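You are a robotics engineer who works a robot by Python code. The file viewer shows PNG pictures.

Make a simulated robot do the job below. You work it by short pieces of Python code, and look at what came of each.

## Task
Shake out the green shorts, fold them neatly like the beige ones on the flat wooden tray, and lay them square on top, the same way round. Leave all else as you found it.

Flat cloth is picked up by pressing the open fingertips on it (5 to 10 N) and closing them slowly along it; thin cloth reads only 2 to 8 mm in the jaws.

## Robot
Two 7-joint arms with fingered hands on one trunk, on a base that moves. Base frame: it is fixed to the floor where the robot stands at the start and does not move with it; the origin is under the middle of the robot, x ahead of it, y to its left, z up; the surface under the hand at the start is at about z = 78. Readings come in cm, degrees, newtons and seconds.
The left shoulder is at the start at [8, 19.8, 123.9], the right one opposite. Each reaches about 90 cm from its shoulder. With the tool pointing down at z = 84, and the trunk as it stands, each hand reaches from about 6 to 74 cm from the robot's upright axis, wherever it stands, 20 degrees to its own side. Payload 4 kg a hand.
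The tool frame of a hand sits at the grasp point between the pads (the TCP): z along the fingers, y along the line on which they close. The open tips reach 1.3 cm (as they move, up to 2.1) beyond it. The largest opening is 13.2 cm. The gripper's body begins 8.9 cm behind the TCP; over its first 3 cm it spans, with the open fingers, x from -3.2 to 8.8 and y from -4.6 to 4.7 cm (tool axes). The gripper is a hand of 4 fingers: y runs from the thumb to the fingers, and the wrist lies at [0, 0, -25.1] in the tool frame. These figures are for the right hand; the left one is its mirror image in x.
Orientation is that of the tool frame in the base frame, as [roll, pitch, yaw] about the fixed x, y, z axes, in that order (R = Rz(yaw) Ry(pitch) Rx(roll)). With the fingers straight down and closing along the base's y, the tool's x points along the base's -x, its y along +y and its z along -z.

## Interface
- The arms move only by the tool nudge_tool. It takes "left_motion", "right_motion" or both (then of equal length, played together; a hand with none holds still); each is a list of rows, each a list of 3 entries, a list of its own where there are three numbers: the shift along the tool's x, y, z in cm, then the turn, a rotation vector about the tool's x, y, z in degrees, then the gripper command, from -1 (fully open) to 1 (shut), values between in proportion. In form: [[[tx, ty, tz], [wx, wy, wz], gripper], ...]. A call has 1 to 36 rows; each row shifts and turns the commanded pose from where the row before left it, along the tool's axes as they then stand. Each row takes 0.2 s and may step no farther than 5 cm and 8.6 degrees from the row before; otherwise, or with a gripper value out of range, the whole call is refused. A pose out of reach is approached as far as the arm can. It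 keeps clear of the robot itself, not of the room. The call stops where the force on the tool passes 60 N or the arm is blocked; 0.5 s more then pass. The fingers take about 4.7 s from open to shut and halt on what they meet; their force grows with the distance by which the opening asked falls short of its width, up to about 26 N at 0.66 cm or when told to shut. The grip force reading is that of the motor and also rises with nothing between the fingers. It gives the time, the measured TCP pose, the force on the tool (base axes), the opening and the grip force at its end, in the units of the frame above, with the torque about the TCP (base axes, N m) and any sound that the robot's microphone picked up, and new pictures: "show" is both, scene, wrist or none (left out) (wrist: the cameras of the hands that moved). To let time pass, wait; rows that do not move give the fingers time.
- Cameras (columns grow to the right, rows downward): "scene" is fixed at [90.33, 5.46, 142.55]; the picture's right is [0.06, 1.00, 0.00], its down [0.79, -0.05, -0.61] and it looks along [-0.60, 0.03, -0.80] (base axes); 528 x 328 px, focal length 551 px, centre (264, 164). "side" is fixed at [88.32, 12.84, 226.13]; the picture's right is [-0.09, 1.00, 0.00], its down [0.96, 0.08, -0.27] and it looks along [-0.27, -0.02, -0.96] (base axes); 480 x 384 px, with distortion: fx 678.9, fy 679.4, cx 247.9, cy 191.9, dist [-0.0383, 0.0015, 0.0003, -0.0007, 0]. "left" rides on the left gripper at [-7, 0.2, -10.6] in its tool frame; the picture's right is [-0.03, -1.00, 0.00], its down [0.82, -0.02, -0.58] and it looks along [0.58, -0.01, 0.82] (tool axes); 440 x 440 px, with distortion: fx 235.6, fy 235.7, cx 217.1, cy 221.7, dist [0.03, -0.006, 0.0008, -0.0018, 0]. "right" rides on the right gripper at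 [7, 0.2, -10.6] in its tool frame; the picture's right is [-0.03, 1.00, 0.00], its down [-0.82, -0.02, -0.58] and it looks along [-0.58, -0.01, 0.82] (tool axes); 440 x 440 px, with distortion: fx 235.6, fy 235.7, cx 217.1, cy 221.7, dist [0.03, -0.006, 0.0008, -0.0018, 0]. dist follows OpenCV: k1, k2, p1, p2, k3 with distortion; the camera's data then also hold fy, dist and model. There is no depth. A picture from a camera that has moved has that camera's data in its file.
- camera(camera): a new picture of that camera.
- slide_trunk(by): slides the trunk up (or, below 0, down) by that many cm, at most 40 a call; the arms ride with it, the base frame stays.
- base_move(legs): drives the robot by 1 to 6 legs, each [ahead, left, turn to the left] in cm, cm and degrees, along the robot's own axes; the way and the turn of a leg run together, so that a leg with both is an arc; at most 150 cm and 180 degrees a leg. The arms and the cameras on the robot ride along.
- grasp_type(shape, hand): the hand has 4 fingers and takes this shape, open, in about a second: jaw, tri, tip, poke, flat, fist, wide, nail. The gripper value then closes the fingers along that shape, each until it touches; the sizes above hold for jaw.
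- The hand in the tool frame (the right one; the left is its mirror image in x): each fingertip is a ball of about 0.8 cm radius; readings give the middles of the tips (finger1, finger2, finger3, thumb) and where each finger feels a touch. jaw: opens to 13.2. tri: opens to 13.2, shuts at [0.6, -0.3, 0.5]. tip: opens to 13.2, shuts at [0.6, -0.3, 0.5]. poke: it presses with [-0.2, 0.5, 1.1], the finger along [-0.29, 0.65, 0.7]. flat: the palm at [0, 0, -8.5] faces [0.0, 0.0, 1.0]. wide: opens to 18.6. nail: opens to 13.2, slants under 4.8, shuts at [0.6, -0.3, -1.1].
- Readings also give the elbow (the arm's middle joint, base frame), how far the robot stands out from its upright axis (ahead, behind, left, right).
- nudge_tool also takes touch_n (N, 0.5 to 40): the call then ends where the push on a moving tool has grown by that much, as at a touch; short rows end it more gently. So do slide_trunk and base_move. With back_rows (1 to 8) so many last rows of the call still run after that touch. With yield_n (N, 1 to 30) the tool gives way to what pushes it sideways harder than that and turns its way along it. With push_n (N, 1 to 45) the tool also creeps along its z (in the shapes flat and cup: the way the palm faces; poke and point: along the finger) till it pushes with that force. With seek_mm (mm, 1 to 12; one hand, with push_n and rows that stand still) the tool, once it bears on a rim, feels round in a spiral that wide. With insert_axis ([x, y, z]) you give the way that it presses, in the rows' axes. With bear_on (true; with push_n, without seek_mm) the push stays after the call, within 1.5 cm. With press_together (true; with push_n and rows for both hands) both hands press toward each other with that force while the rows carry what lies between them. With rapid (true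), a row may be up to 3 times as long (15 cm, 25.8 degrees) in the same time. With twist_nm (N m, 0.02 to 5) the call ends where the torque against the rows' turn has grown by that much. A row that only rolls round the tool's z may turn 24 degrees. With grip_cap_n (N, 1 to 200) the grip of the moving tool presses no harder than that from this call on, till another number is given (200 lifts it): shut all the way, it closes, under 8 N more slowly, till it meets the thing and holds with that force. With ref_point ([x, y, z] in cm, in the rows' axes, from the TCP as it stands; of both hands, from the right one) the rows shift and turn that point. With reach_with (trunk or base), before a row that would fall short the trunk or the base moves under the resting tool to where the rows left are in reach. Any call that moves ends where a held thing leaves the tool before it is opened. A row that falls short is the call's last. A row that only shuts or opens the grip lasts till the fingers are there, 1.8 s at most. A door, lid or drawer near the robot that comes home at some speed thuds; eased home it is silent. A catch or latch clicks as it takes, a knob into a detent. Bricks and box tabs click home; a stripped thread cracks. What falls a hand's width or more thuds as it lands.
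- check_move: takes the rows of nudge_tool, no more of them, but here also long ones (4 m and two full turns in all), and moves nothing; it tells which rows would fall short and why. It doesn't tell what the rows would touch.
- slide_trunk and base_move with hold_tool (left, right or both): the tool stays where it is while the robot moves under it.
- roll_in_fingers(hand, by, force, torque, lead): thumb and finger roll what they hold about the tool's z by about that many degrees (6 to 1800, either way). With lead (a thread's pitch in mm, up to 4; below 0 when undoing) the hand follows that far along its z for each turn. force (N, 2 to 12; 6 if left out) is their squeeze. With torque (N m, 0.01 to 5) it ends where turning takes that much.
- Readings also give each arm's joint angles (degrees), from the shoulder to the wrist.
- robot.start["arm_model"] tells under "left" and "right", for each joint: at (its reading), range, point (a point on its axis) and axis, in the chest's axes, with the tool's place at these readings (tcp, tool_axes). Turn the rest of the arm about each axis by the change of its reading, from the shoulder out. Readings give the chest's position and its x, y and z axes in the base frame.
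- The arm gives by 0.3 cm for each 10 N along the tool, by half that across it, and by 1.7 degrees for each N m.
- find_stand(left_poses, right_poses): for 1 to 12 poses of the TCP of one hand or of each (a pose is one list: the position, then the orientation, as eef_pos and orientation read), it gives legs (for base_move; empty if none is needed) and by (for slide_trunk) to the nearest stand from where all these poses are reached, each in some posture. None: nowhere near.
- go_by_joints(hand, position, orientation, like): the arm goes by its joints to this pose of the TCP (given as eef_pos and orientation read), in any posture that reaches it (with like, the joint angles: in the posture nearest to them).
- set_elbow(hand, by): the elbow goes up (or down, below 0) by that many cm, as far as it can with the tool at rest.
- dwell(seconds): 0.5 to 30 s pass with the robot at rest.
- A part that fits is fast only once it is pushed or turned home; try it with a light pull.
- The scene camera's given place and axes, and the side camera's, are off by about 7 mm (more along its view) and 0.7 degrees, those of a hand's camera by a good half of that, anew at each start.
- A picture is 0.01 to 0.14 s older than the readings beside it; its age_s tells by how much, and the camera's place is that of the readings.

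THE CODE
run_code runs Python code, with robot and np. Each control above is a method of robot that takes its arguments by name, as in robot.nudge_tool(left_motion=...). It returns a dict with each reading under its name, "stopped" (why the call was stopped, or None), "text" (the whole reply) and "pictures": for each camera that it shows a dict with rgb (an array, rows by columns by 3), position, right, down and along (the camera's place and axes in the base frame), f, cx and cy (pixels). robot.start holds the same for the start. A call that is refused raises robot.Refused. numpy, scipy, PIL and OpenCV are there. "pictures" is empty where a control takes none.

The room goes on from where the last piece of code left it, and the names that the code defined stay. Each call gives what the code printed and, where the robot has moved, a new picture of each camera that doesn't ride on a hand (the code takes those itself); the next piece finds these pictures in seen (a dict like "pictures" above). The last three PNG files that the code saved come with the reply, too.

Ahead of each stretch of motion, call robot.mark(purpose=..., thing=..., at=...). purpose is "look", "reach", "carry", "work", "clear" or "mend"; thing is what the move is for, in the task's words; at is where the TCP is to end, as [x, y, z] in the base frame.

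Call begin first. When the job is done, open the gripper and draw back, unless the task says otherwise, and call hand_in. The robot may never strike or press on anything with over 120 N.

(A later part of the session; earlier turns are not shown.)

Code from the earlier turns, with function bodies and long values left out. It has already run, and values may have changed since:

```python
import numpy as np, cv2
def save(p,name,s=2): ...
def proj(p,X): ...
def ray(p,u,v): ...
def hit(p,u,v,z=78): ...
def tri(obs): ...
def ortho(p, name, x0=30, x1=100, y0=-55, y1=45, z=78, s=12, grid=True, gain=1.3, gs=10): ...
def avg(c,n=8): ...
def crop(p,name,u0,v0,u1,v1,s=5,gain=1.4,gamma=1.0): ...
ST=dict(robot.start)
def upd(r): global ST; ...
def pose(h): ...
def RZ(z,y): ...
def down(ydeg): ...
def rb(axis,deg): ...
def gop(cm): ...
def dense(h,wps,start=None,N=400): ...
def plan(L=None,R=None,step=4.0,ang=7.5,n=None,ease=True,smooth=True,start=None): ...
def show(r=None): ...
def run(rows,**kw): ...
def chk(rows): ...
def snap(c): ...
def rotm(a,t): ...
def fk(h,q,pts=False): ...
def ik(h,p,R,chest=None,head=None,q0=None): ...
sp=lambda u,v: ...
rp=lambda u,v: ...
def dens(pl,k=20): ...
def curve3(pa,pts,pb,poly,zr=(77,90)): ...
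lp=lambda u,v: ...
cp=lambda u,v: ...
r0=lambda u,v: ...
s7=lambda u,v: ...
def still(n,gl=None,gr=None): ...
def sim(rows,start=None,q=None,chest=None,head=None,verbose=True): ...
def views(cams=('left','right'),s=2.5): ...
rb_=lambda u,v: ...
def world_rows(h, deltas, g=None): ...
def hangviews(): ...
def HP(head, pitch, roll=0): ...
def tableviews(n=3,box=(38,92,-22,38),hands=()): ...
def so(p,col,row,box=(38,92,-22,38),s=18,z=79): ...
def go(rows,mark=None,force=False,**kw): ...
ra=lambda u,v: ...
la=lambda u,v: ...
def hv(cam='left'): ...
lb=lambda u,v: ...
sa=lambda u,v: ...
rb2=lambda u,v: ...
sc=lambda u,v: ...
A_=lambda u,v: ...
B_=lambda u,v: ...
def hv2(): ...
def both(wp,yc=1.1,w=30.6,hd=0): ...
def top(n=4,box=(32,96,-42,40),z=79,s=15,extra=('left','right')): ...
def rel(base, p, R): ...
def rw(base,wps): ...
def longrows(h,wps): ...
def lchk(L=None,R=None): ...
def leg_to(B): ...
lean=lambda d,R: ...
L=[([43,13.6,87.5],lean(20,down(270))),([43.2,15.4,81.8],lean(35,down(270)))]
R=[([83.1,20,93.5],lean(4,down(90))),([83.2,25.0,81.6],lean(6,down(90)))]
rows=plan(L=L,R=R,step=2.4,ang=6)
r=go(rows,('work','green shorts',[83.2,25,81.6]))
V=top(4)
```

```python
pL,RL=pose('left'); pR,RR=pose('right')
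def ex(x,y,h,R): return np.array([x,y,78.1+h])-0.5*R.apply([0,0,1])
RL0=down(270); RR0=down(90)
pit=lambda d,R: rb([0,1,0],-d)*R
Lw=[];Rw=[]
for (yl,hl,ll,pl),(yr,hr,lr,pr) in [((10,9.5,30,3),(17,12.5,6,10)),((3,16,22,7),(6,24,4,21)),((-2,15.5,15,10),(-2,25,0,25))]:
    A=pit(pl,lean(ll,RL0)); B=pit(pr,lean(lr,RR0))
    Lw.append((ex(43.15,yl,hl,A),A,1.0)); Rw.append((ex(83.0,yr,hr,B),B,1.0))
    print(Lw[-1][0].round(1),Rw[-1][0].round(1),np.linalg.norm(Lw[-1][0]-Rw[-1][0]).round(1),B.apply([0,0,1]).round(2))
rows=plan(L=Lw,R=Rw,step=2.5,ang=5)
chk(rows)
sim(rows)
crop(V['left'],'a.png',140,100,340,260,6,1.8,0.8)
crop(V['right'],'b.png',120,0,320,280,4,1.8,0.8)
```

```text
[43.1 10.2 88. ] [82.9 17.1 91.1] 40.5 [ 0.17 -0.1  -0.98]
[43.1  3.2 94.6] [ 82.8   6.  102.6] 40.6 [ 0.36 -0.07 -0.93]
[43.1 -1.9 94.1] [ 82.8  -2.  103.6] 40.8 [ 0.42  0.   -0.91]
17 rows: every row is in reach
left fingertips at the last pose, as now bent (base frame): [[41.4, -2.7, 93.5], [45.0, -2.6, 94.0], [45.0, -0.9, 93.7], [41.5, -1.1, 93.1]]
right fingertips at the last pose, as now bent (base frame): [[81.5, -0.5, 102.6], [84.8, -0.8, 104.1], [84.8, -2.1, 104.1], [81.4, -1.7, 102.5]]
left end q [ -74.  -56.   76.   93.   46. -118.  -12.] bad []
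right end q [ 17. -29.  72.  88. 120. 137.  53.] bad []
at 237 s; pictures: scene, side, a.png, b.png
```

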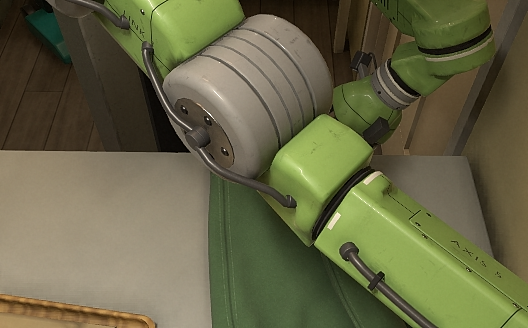

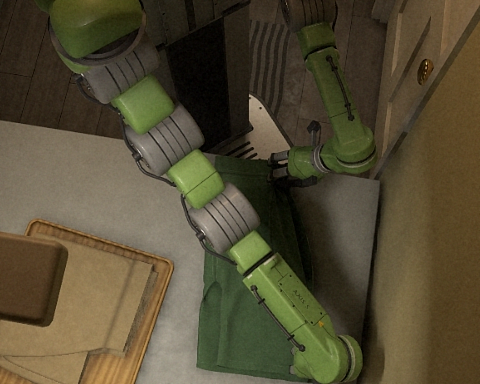

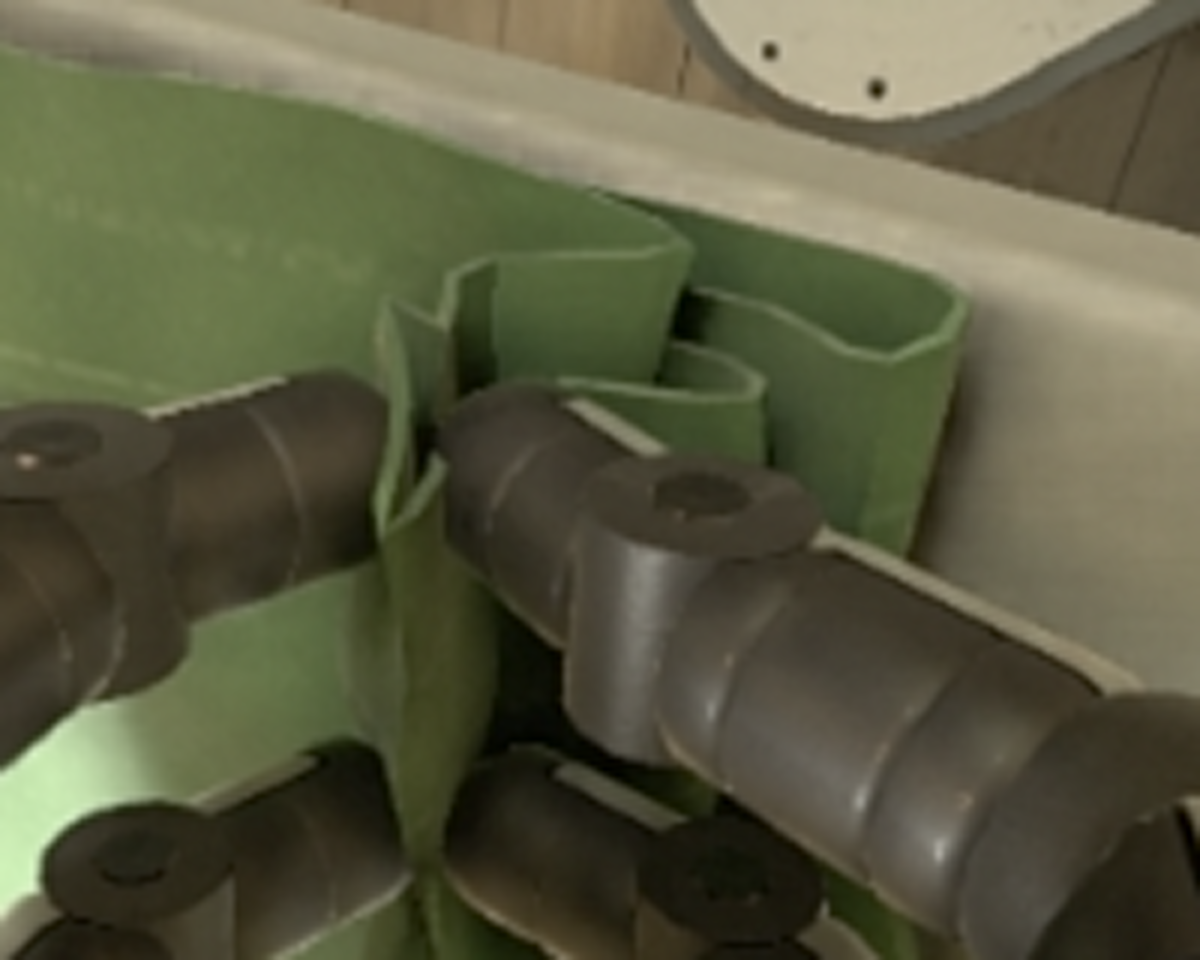

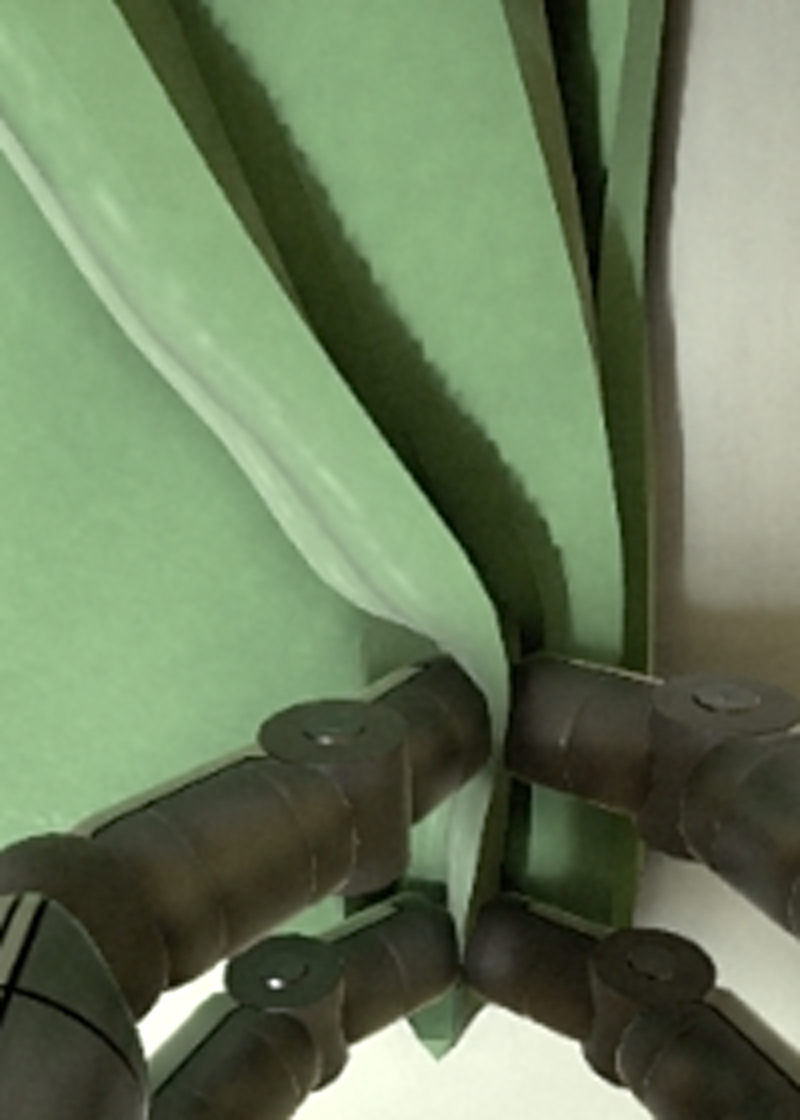

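```python
r=go(rows,('mend','green shorts: lengthwise fold overshot the centre seam',Lw[-1][0]))
V=top(4)
crop(V['scene'],'c.png',0,0,528,328,2.5,1.3)
```

```text
left p [43.16 -1.9  94.12] z [ 0.17 -0.26 -0.95] y [-0.05 -0.96  0.26] open 0.0 gf 26.4 F [0.7, 0.6, -2.5] J [-73.8, -47.8, 64.2, 100.0, 48.6, -122.9, -9.3]
right p [ 82.94  -1.96 103.72] z [ 0.42 -0.01 -0.91] y [-0.    1.   -0.01] open 0.0 gf 25.9 F [-0.6, 2.2, -0.8] J [17.0, -27.1, 69.1, 89.6, 118.9, 138.0, 52.1]
t 241.3 stopped None base [24.56, -1.16, 36.0] chest [24.55, -0.88, 134.06]
  > left joints allow a turn about the tool's z of: [180.0, -90.0]
  > right joints allow a turn about the tool's z of: [140.0, -110.0]
at 243 s; pictures: scene, side, a.png, b.png, c.png
```

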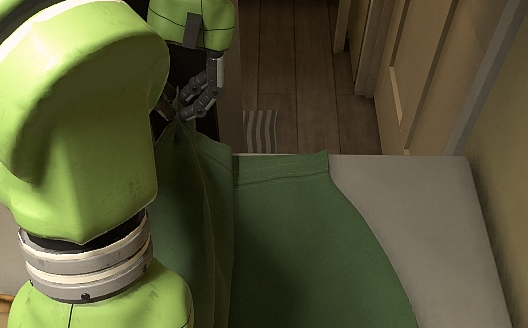

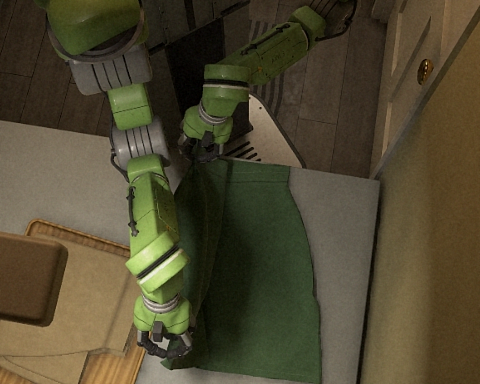

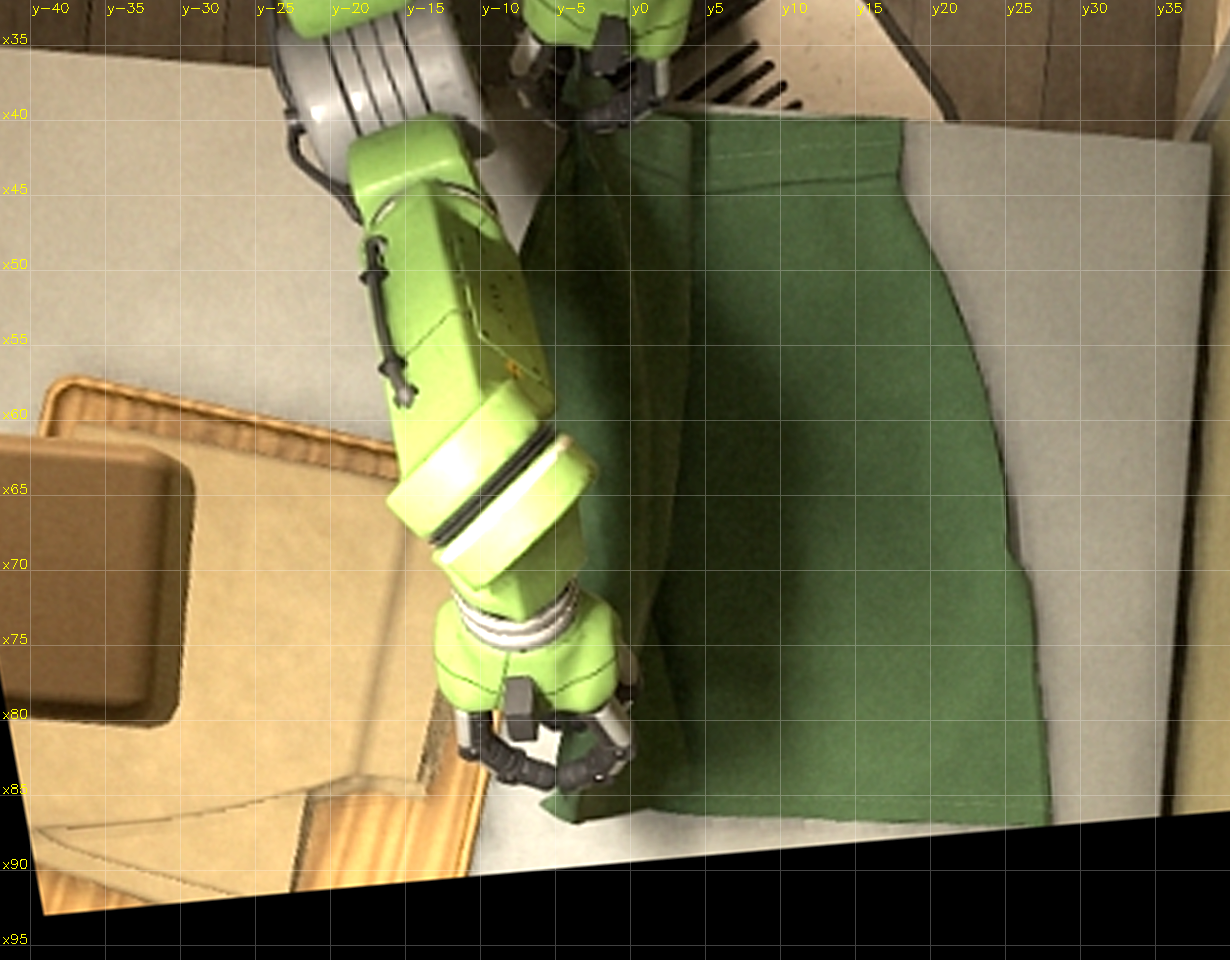

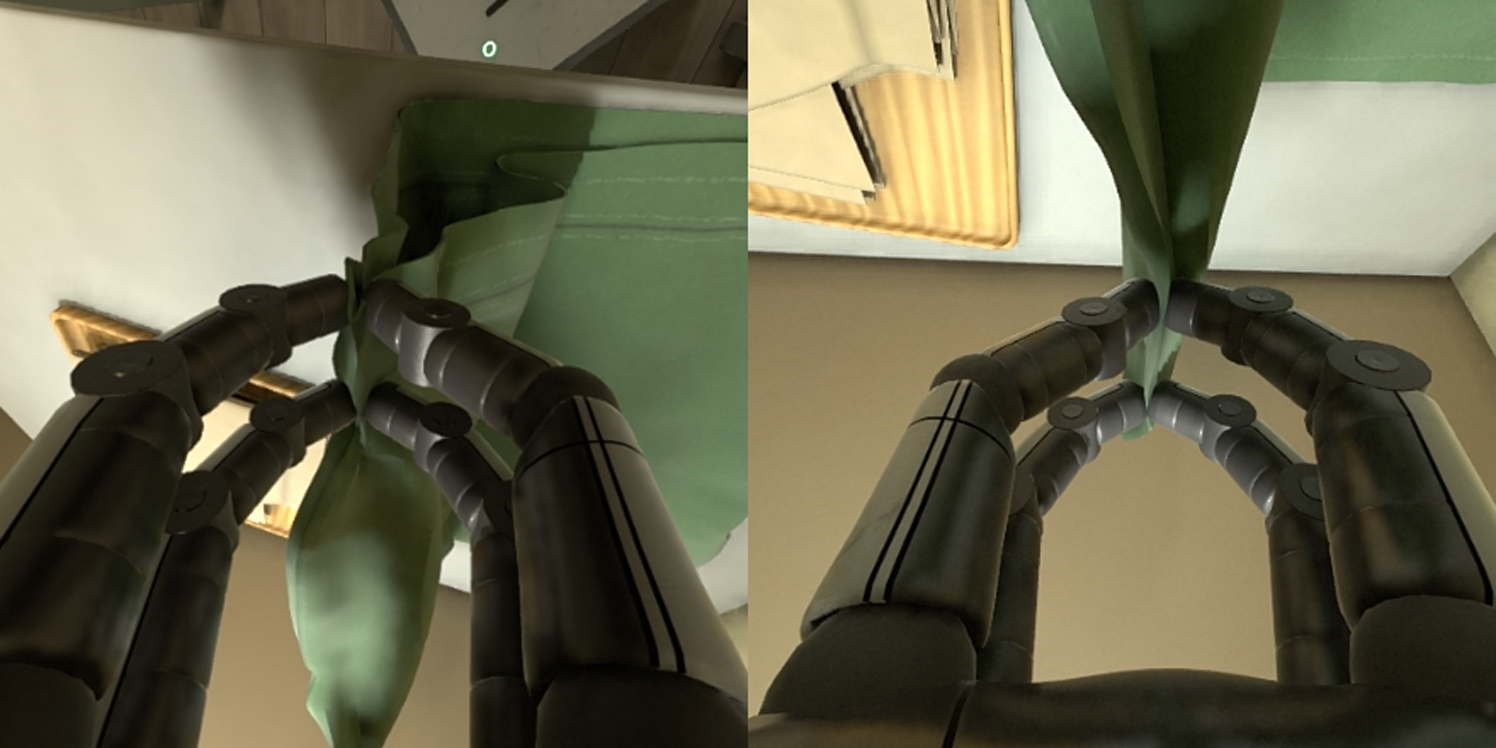

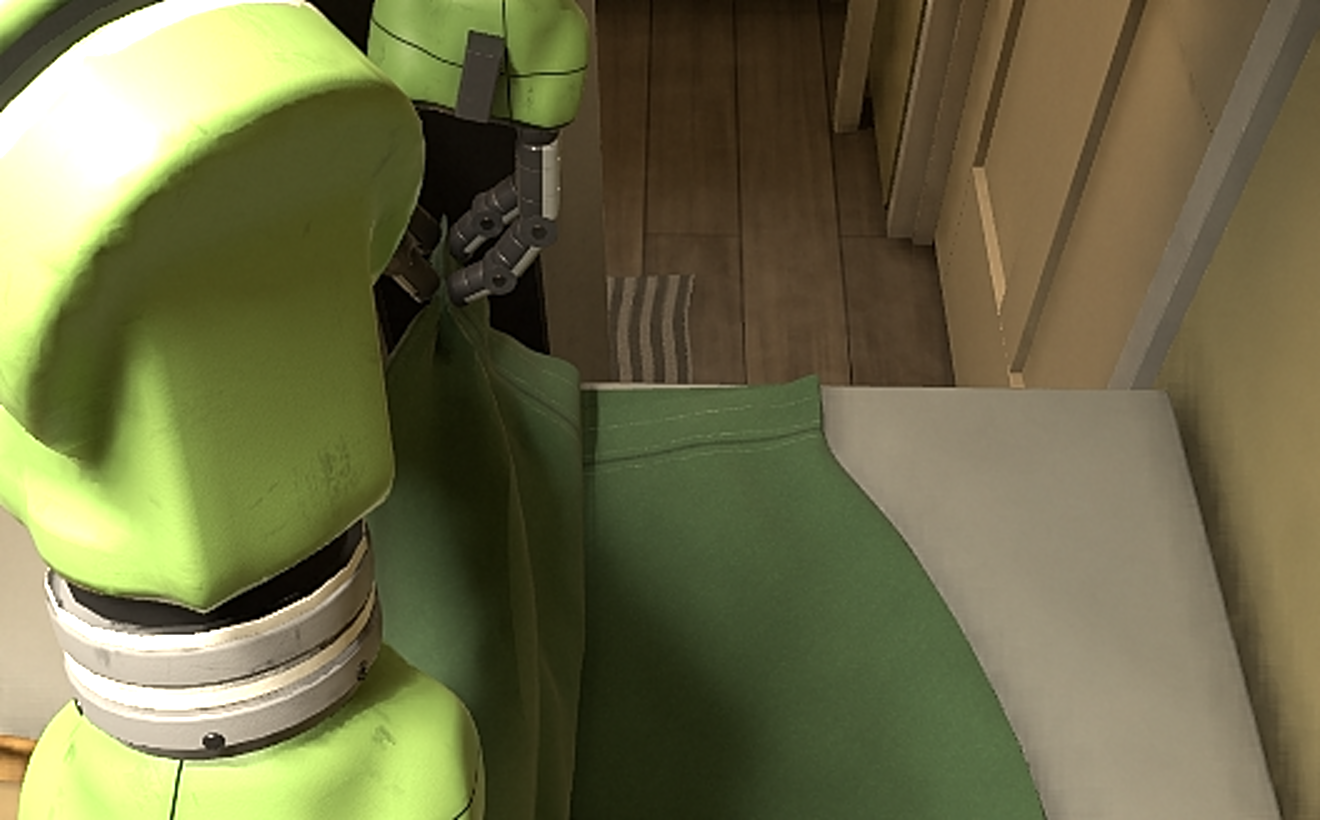

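```python
A=pit(10,lean(12,RL0)); B=pit(25,lean(0,RR0))
Lw=[(ex(43.15,-4.5,17.5,A),A,1.0)]; Rw=[(ex(83.0,-4.5,27.5,B),B,1.0)]
rows=plan(L=Lw,R=Rw,step=1.5,ang=5)
r=go(rows,('mend','green shorts: straighten the upper half over the centre seam',Lw[-1][0]))
V=top(4)
crop(V['scene'],'c.png',0,0,528,328,2.5,1.5,0.8)
```

```text
left p [43.04 -4.32 96.04] z [ 0.17 -0.2  -0.96] y [-0.03 -0.98  0.2 ] open 0.0 gf 25.9 F [2.1, 0.9, -3.1] J [-80.5, -45.2, 71.1, 93.0, 48.5, -130.2, 1.3]
right p [ 82.82  -4.42 106.04] z [ 0.42  0.   -0.91] y [-0.  1.  0.] open 0.0 gf 25.9 F [1.2, 2.5, -2.0] J [21.6, -29.3, 74.7, 88.9, 118.0, 142.4, 45.3]
t 244.9 stopped None base [24.56, -1.16, 36.0] chest [24.56, -0.92, 134.06]
  > left joints allow a turn about the tool's z of: [200.0, -80.0]
  > right joints allow a turn about the tool's z of: [140.0, -80.0]
at 247 s; pictures: scene, side, a.png, b.png, c.png
```

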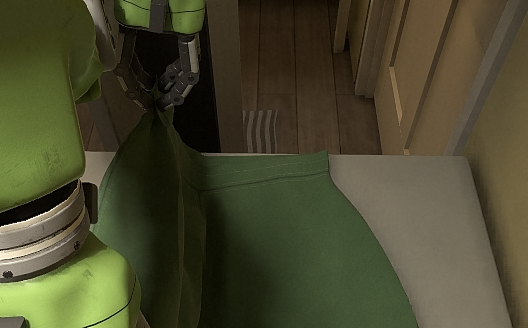

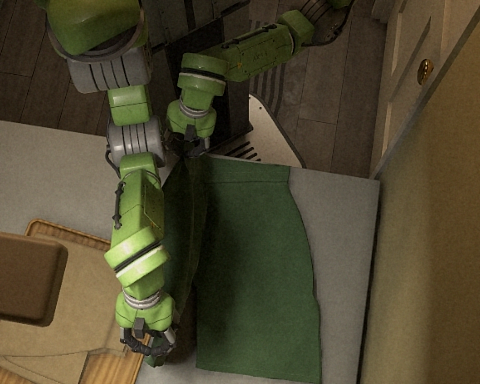

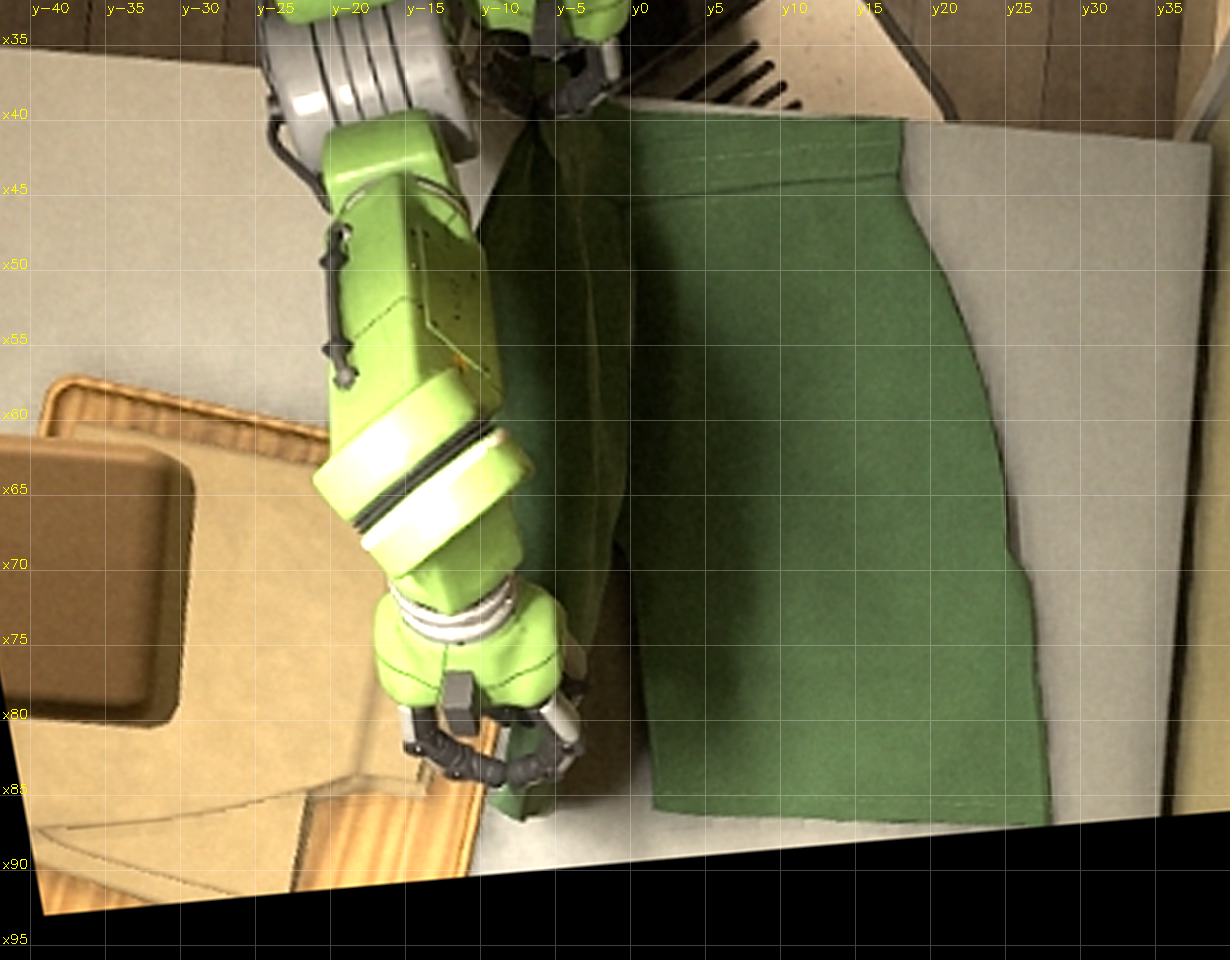

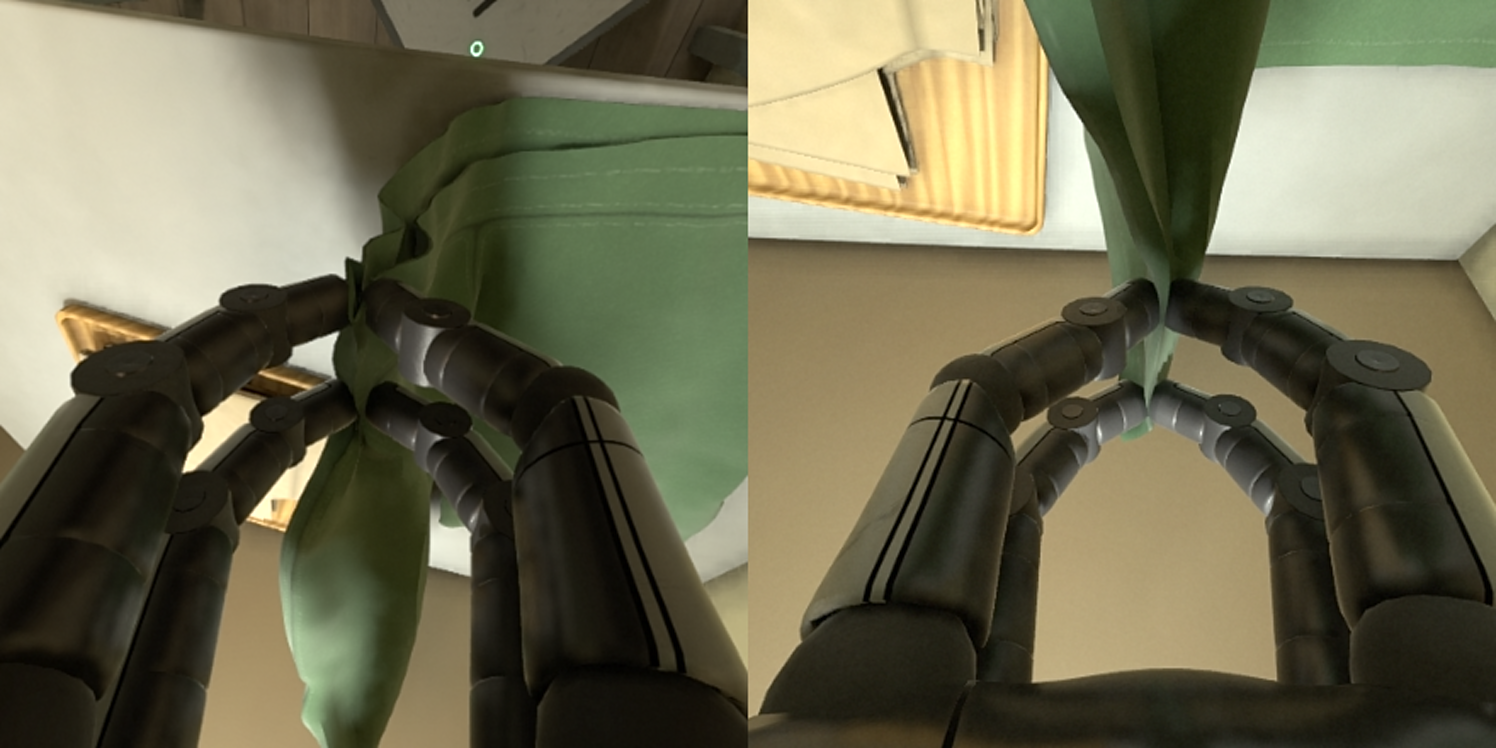

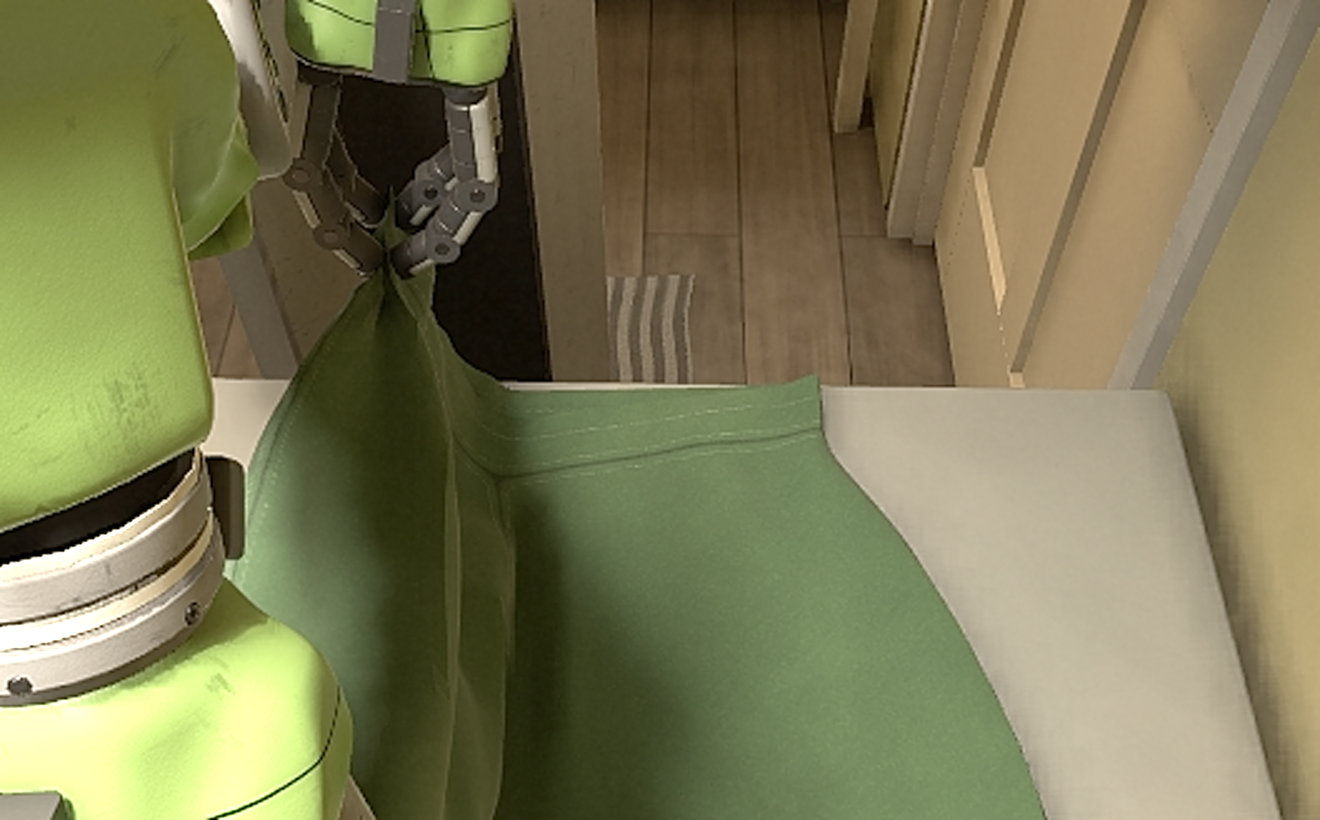

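```python
Lw=[];Rw=[]
for (yl,hl,ll,pl),(xr,yr,hr,lr,pr) in [((-1.5,17.9,15,9),(83.1,-0.5,27.3,0,24)),((1.5,15.6,19,7),(83.3,4,23.5,2,20)),((9,8.2,29,3),(83.5,15,12.5,5,10)),((14,3.8,35,0),(83.6,22.8,5.0,6,2)),((16.0,2.8,35,0),(83.6,25.6,3.0,6,0))]:
    A=pit(pl,lean(ll,RL0)); B=pit(pr,lean(lr,RR0))
    Lw.append((ex(43.15,yl,hl,A),A,1.0)); Rw.append((ex(xr,yr,hr,B),B,1.0))
    print(Lw[-1][0].round(1),Rw[-1][0].round(1),np.linalg.norm(Lw[-1][0]-Rw[-1][0]).round(1))
rows=plan(L=Lw,R=Rw,step=1.8,ang=4)
r=go(rows,('work','green shorts: lay the upper half, fold on the centre seam',Lw[-1][0]))
if r:
    V=top(4)
    crop(V['scene'],'c.png',0,0,528,328,2.5,1.5,0.8)
```

```text
[43.1 -1.4 96.5] [ 82.9  -0.5 105.9] 40.9
[43.1  1.7 94.2] [ 83.1   4.  102.1] 40.9
[43.1  9.2 86.7] [83.4 15.  91.1] 40.9
[43.2 14.3 82.3] [83.6 22.9 83.6] 41.4
[43.2 16.3 81.3] [83.6 25.7 81.6] 41.5
left p [43.18 16.2  81.27] z [ 0.   -0.58 -0.82] y [-0.   -0.82  0.58] open 0.0 gf 26.2 F [0.9, 2.8, -0.6] J [-11.7, -39.6, 48.5, 82.4, 81.1, -132.0, -61.5]
right p [83.76 25.61 81.5 ] z [ 0.01 -0.1  -0.99] y [ 0.    0.99 -0.1 ] open 0.0 gf 25.2 F [1.9, 3.1, -0.3] J [-8.4, 46.6, 6.1, 28.4, 143.7, 102.2, 103.3]
t 253.0 stopped None base [24.56, -1.16, 36.0] chest [24.65, -0.73, 133.82]
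  > left joints allow a turn about the tool's z of: [120.0, -250.0]
  > right joints allow a turn about the tool's z of: [70.0, -280.0]
at 253 s; pictures: scene, side, a.png, b.png, c.png
```

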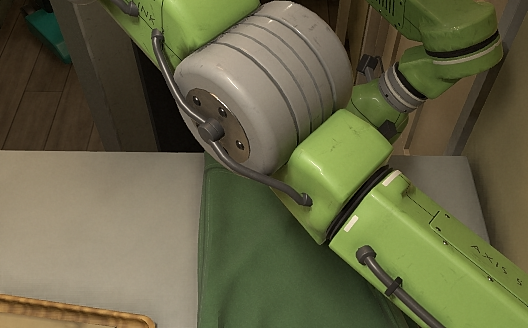

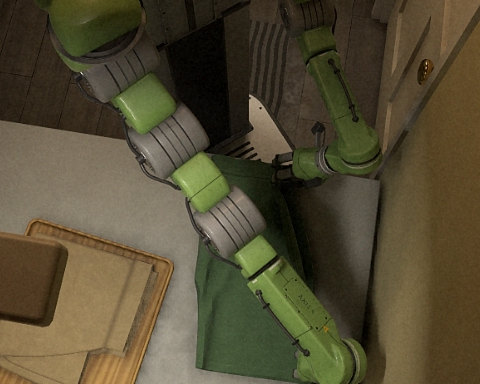

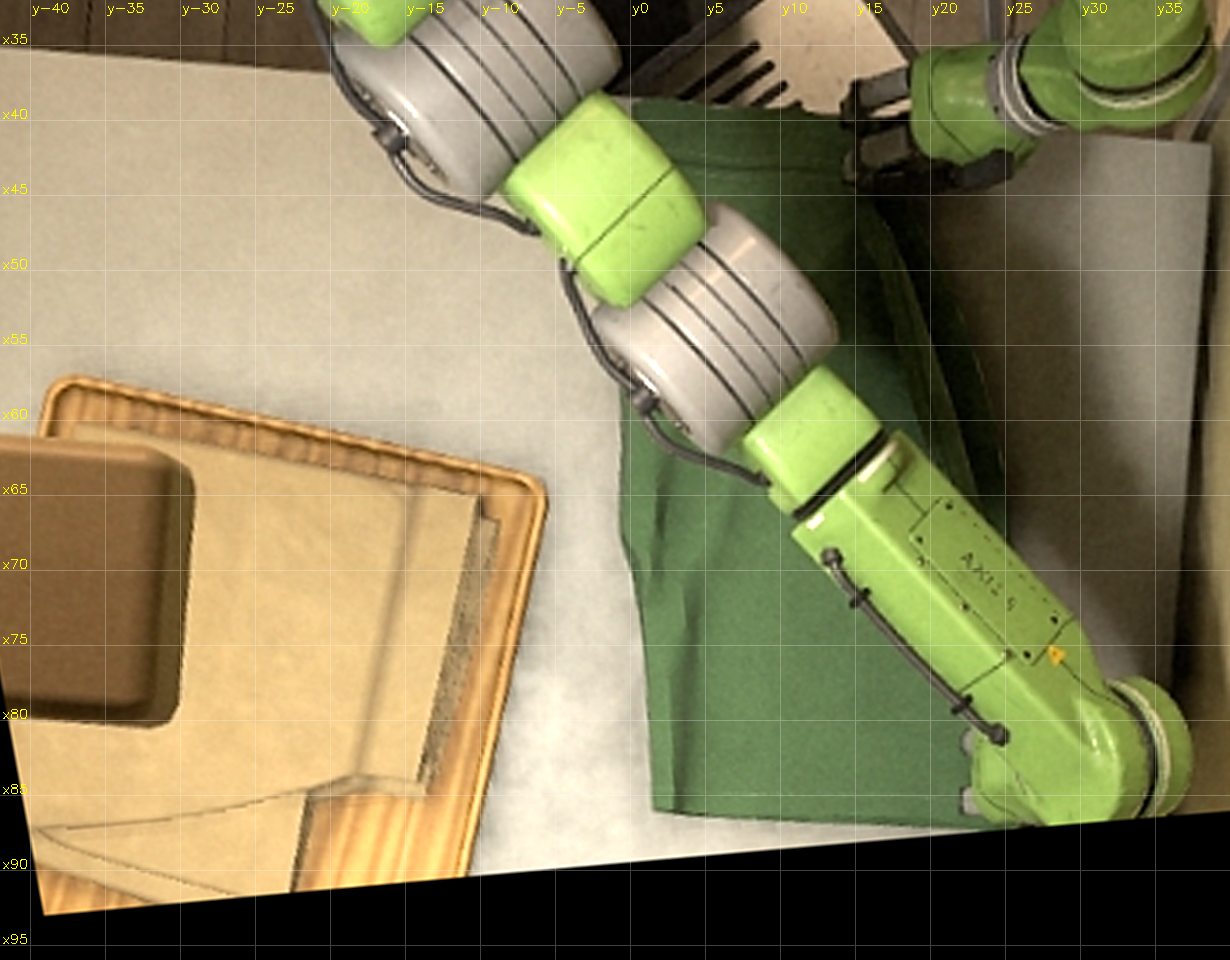

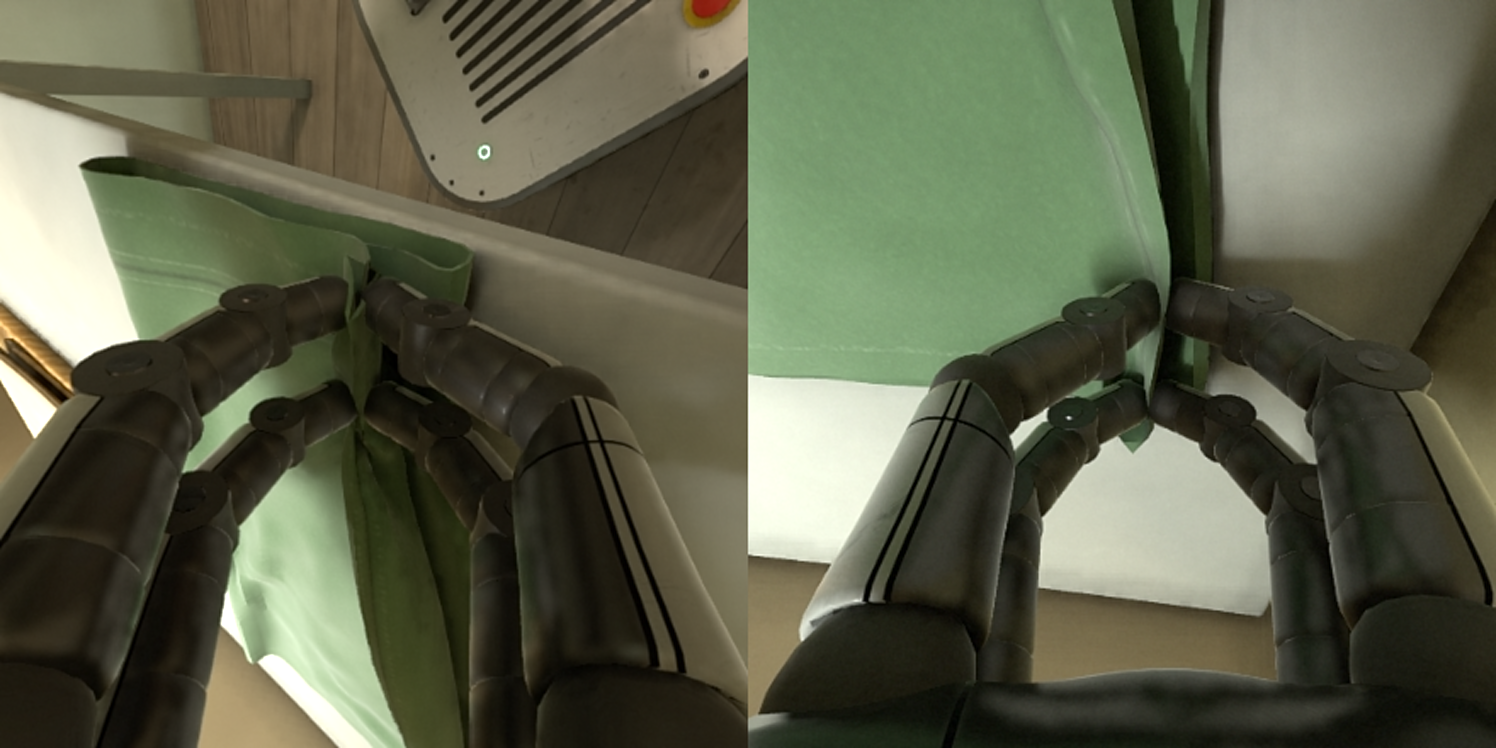

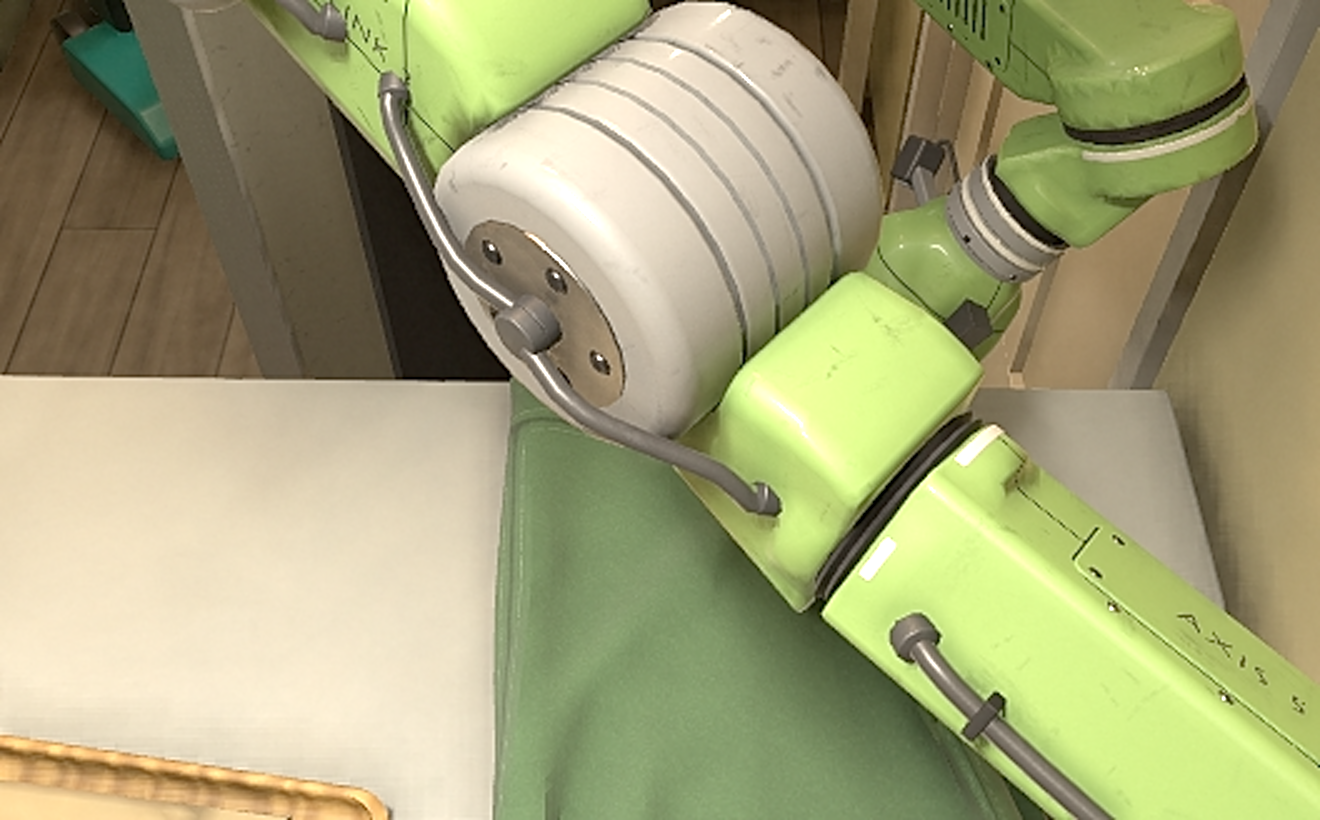

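```python
pL,RL=pose('left'); pR,RR=pose('right')
g=gop(3.0)
robot.mark(purpose='clear',thing='green shorts',at=[43.2,18.5,88.0])
rows={'left_motion':world_rows('left',[([0,0.1,0.1],[0,0,0])]*6,g),'right_motion':world_rows('right',[([0,0.1,0],[0,0,0])]*6,g)}
r=run(rows); show(r)
pL,RL=pose('left'); pR,RR=pose('right')
Lw=[(pL+[0,2.0,-0.2],lean(30,RL0),g),(pL+[0,3.0,2.5],lean(26,RL0),g),(pL+[1,3.0,7],lean(20,RL0),g)]
Rw=[(pR+[-0.2,1.8,0.0],lean(2,RR0),g),(pR+[-0.6,2.4,2.5],lean(0,RR0),g),(pR+[-2,1.0,7],lean(0,RR0),g)]
r=go(plan(L=Lw,R=Rw,step=1.5,ang=4))
V=top(4)
print({k:v for k,v in ST.items() if 'tip' in k})
```

```text
left p [43.11 16.8  81.81] z [ 0.   -0.58 -0.82] y [-0.   -0.82  0.58] open 2.79 gf 0.1 F [0.4, 2.7, -1.4] J [-10.5, -40.1, 49.9, 82.1, 82.5, -134.2, -60.7]
right p [83.83 26.3  81.51] z [ 0.01 -0.1  -0.99] y [ 0.    0.99 -0.1 ] open 2.96 gf 0.0 F [2.9, 2.9, -1.5] J [-8.8, 50.6, 2.7, 25.7, 145.0, 99.6, 105.2]
t 254.7 stopped None base [24.56, -1.16, 36.0] chest [24.65, -0.71, 133.82]
  > left joints allow a turn about the tool's z of: [120.0, -250.0]
  > right joints allow a turn about the tool's z of: [60.0, -280.0]
left p [44.14 19.89 88.88] z [ 0.   -0.34 -0.94] y [ 0.   -0.94  0.34] open 3.0 gf 0.0 F [-1.6, -0.6, -1.4] J [-16.9, -48.5, 65.3, 89.1, 77.8, -144.7, -45.0]
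right p [81.76 27.22 88.55] z [-0.   -0.01 -1.  ] y [ 0.    1.   -0.01] open 2.96 gf 0.0 F [0.7, 2.1, -1.0] J [-9.1, 31.7, 23.8, 42.8, 137.9, 121.8, 93.3]
t 257.2 stopped None base [24.56, -1.16, 36.0] chest [24.63, -0.73, 133.82]
  > left joints allow a turn about the tool's z of: [140.0, -230.0]
  > right joints allow a turn about the tool's z of: [80.0, -270.0]
{'left_fingertips': [[-1.78, 2.33, 0.55], [1.77, 2.34, 0.52], [1.82, -2.34, 0.5], [-1.74, -2.29, 0.48]], 'right_fingertips': [[1.8, 2.33, 0.67], [-1.85, 2.28, 0.48], [-1.85, -2.33, 0.54], [1.87, -2.34, 0.52]]}
at 257 s; pictures: scene, side, a.png, b.png
```

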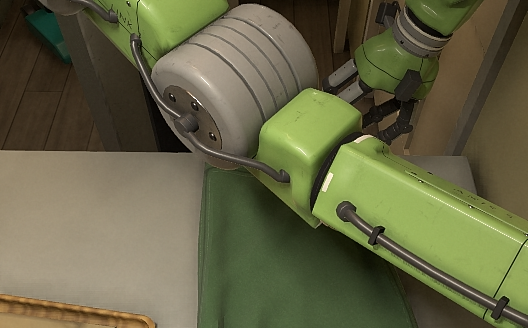

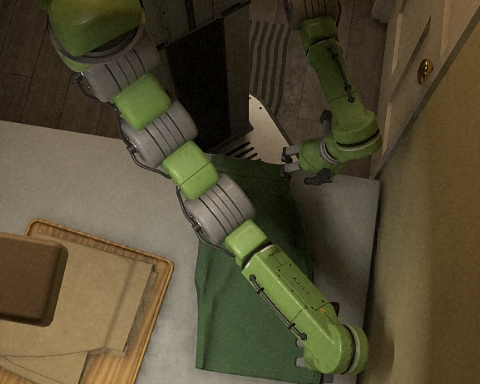

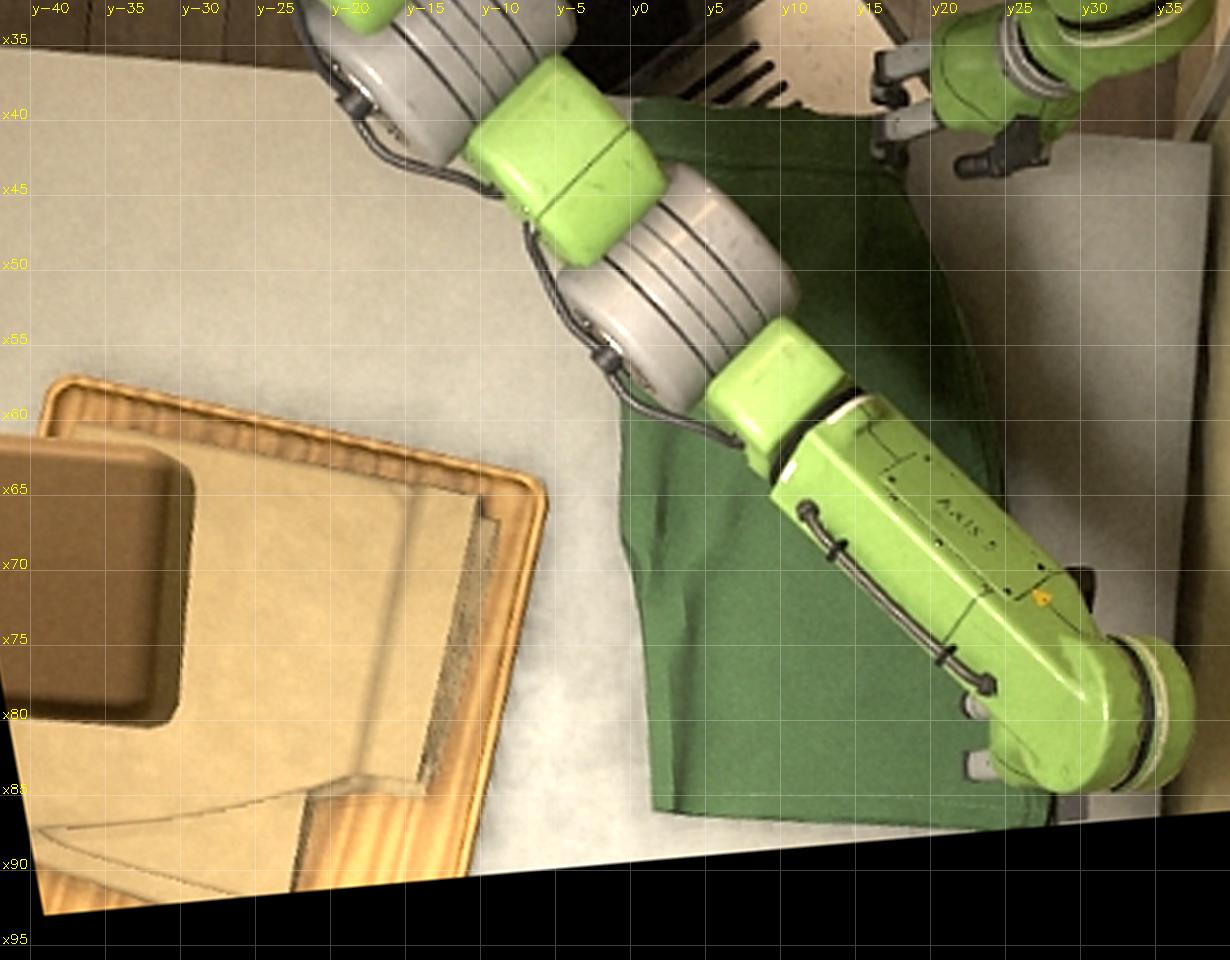

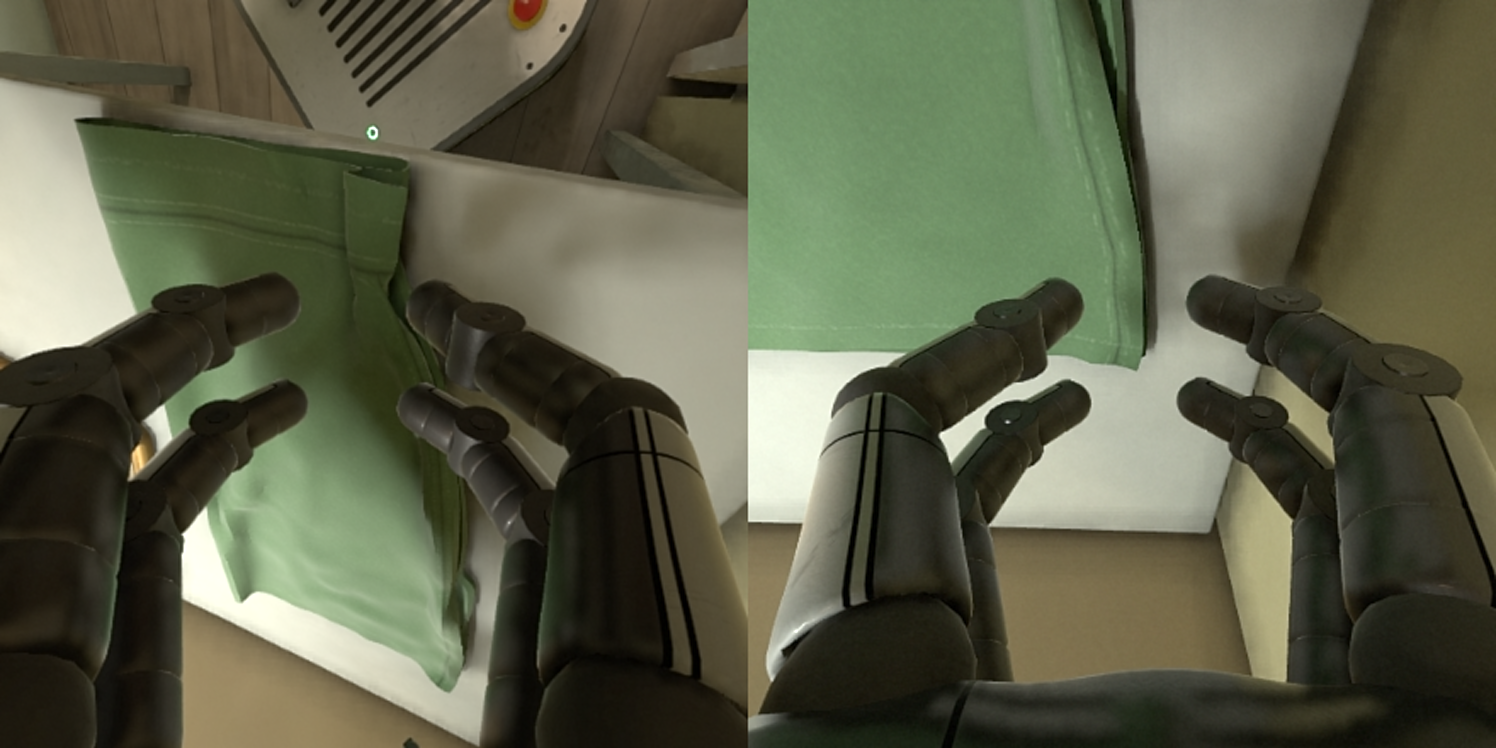

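```python
crop(V['left'],'a.png',150,70,290,230,6,1.8,0.8)
print(ST['trunk travel left (down, up)'])
```

```text
[-74.9, 9.1]
at 257 s; pictures: a.png
```

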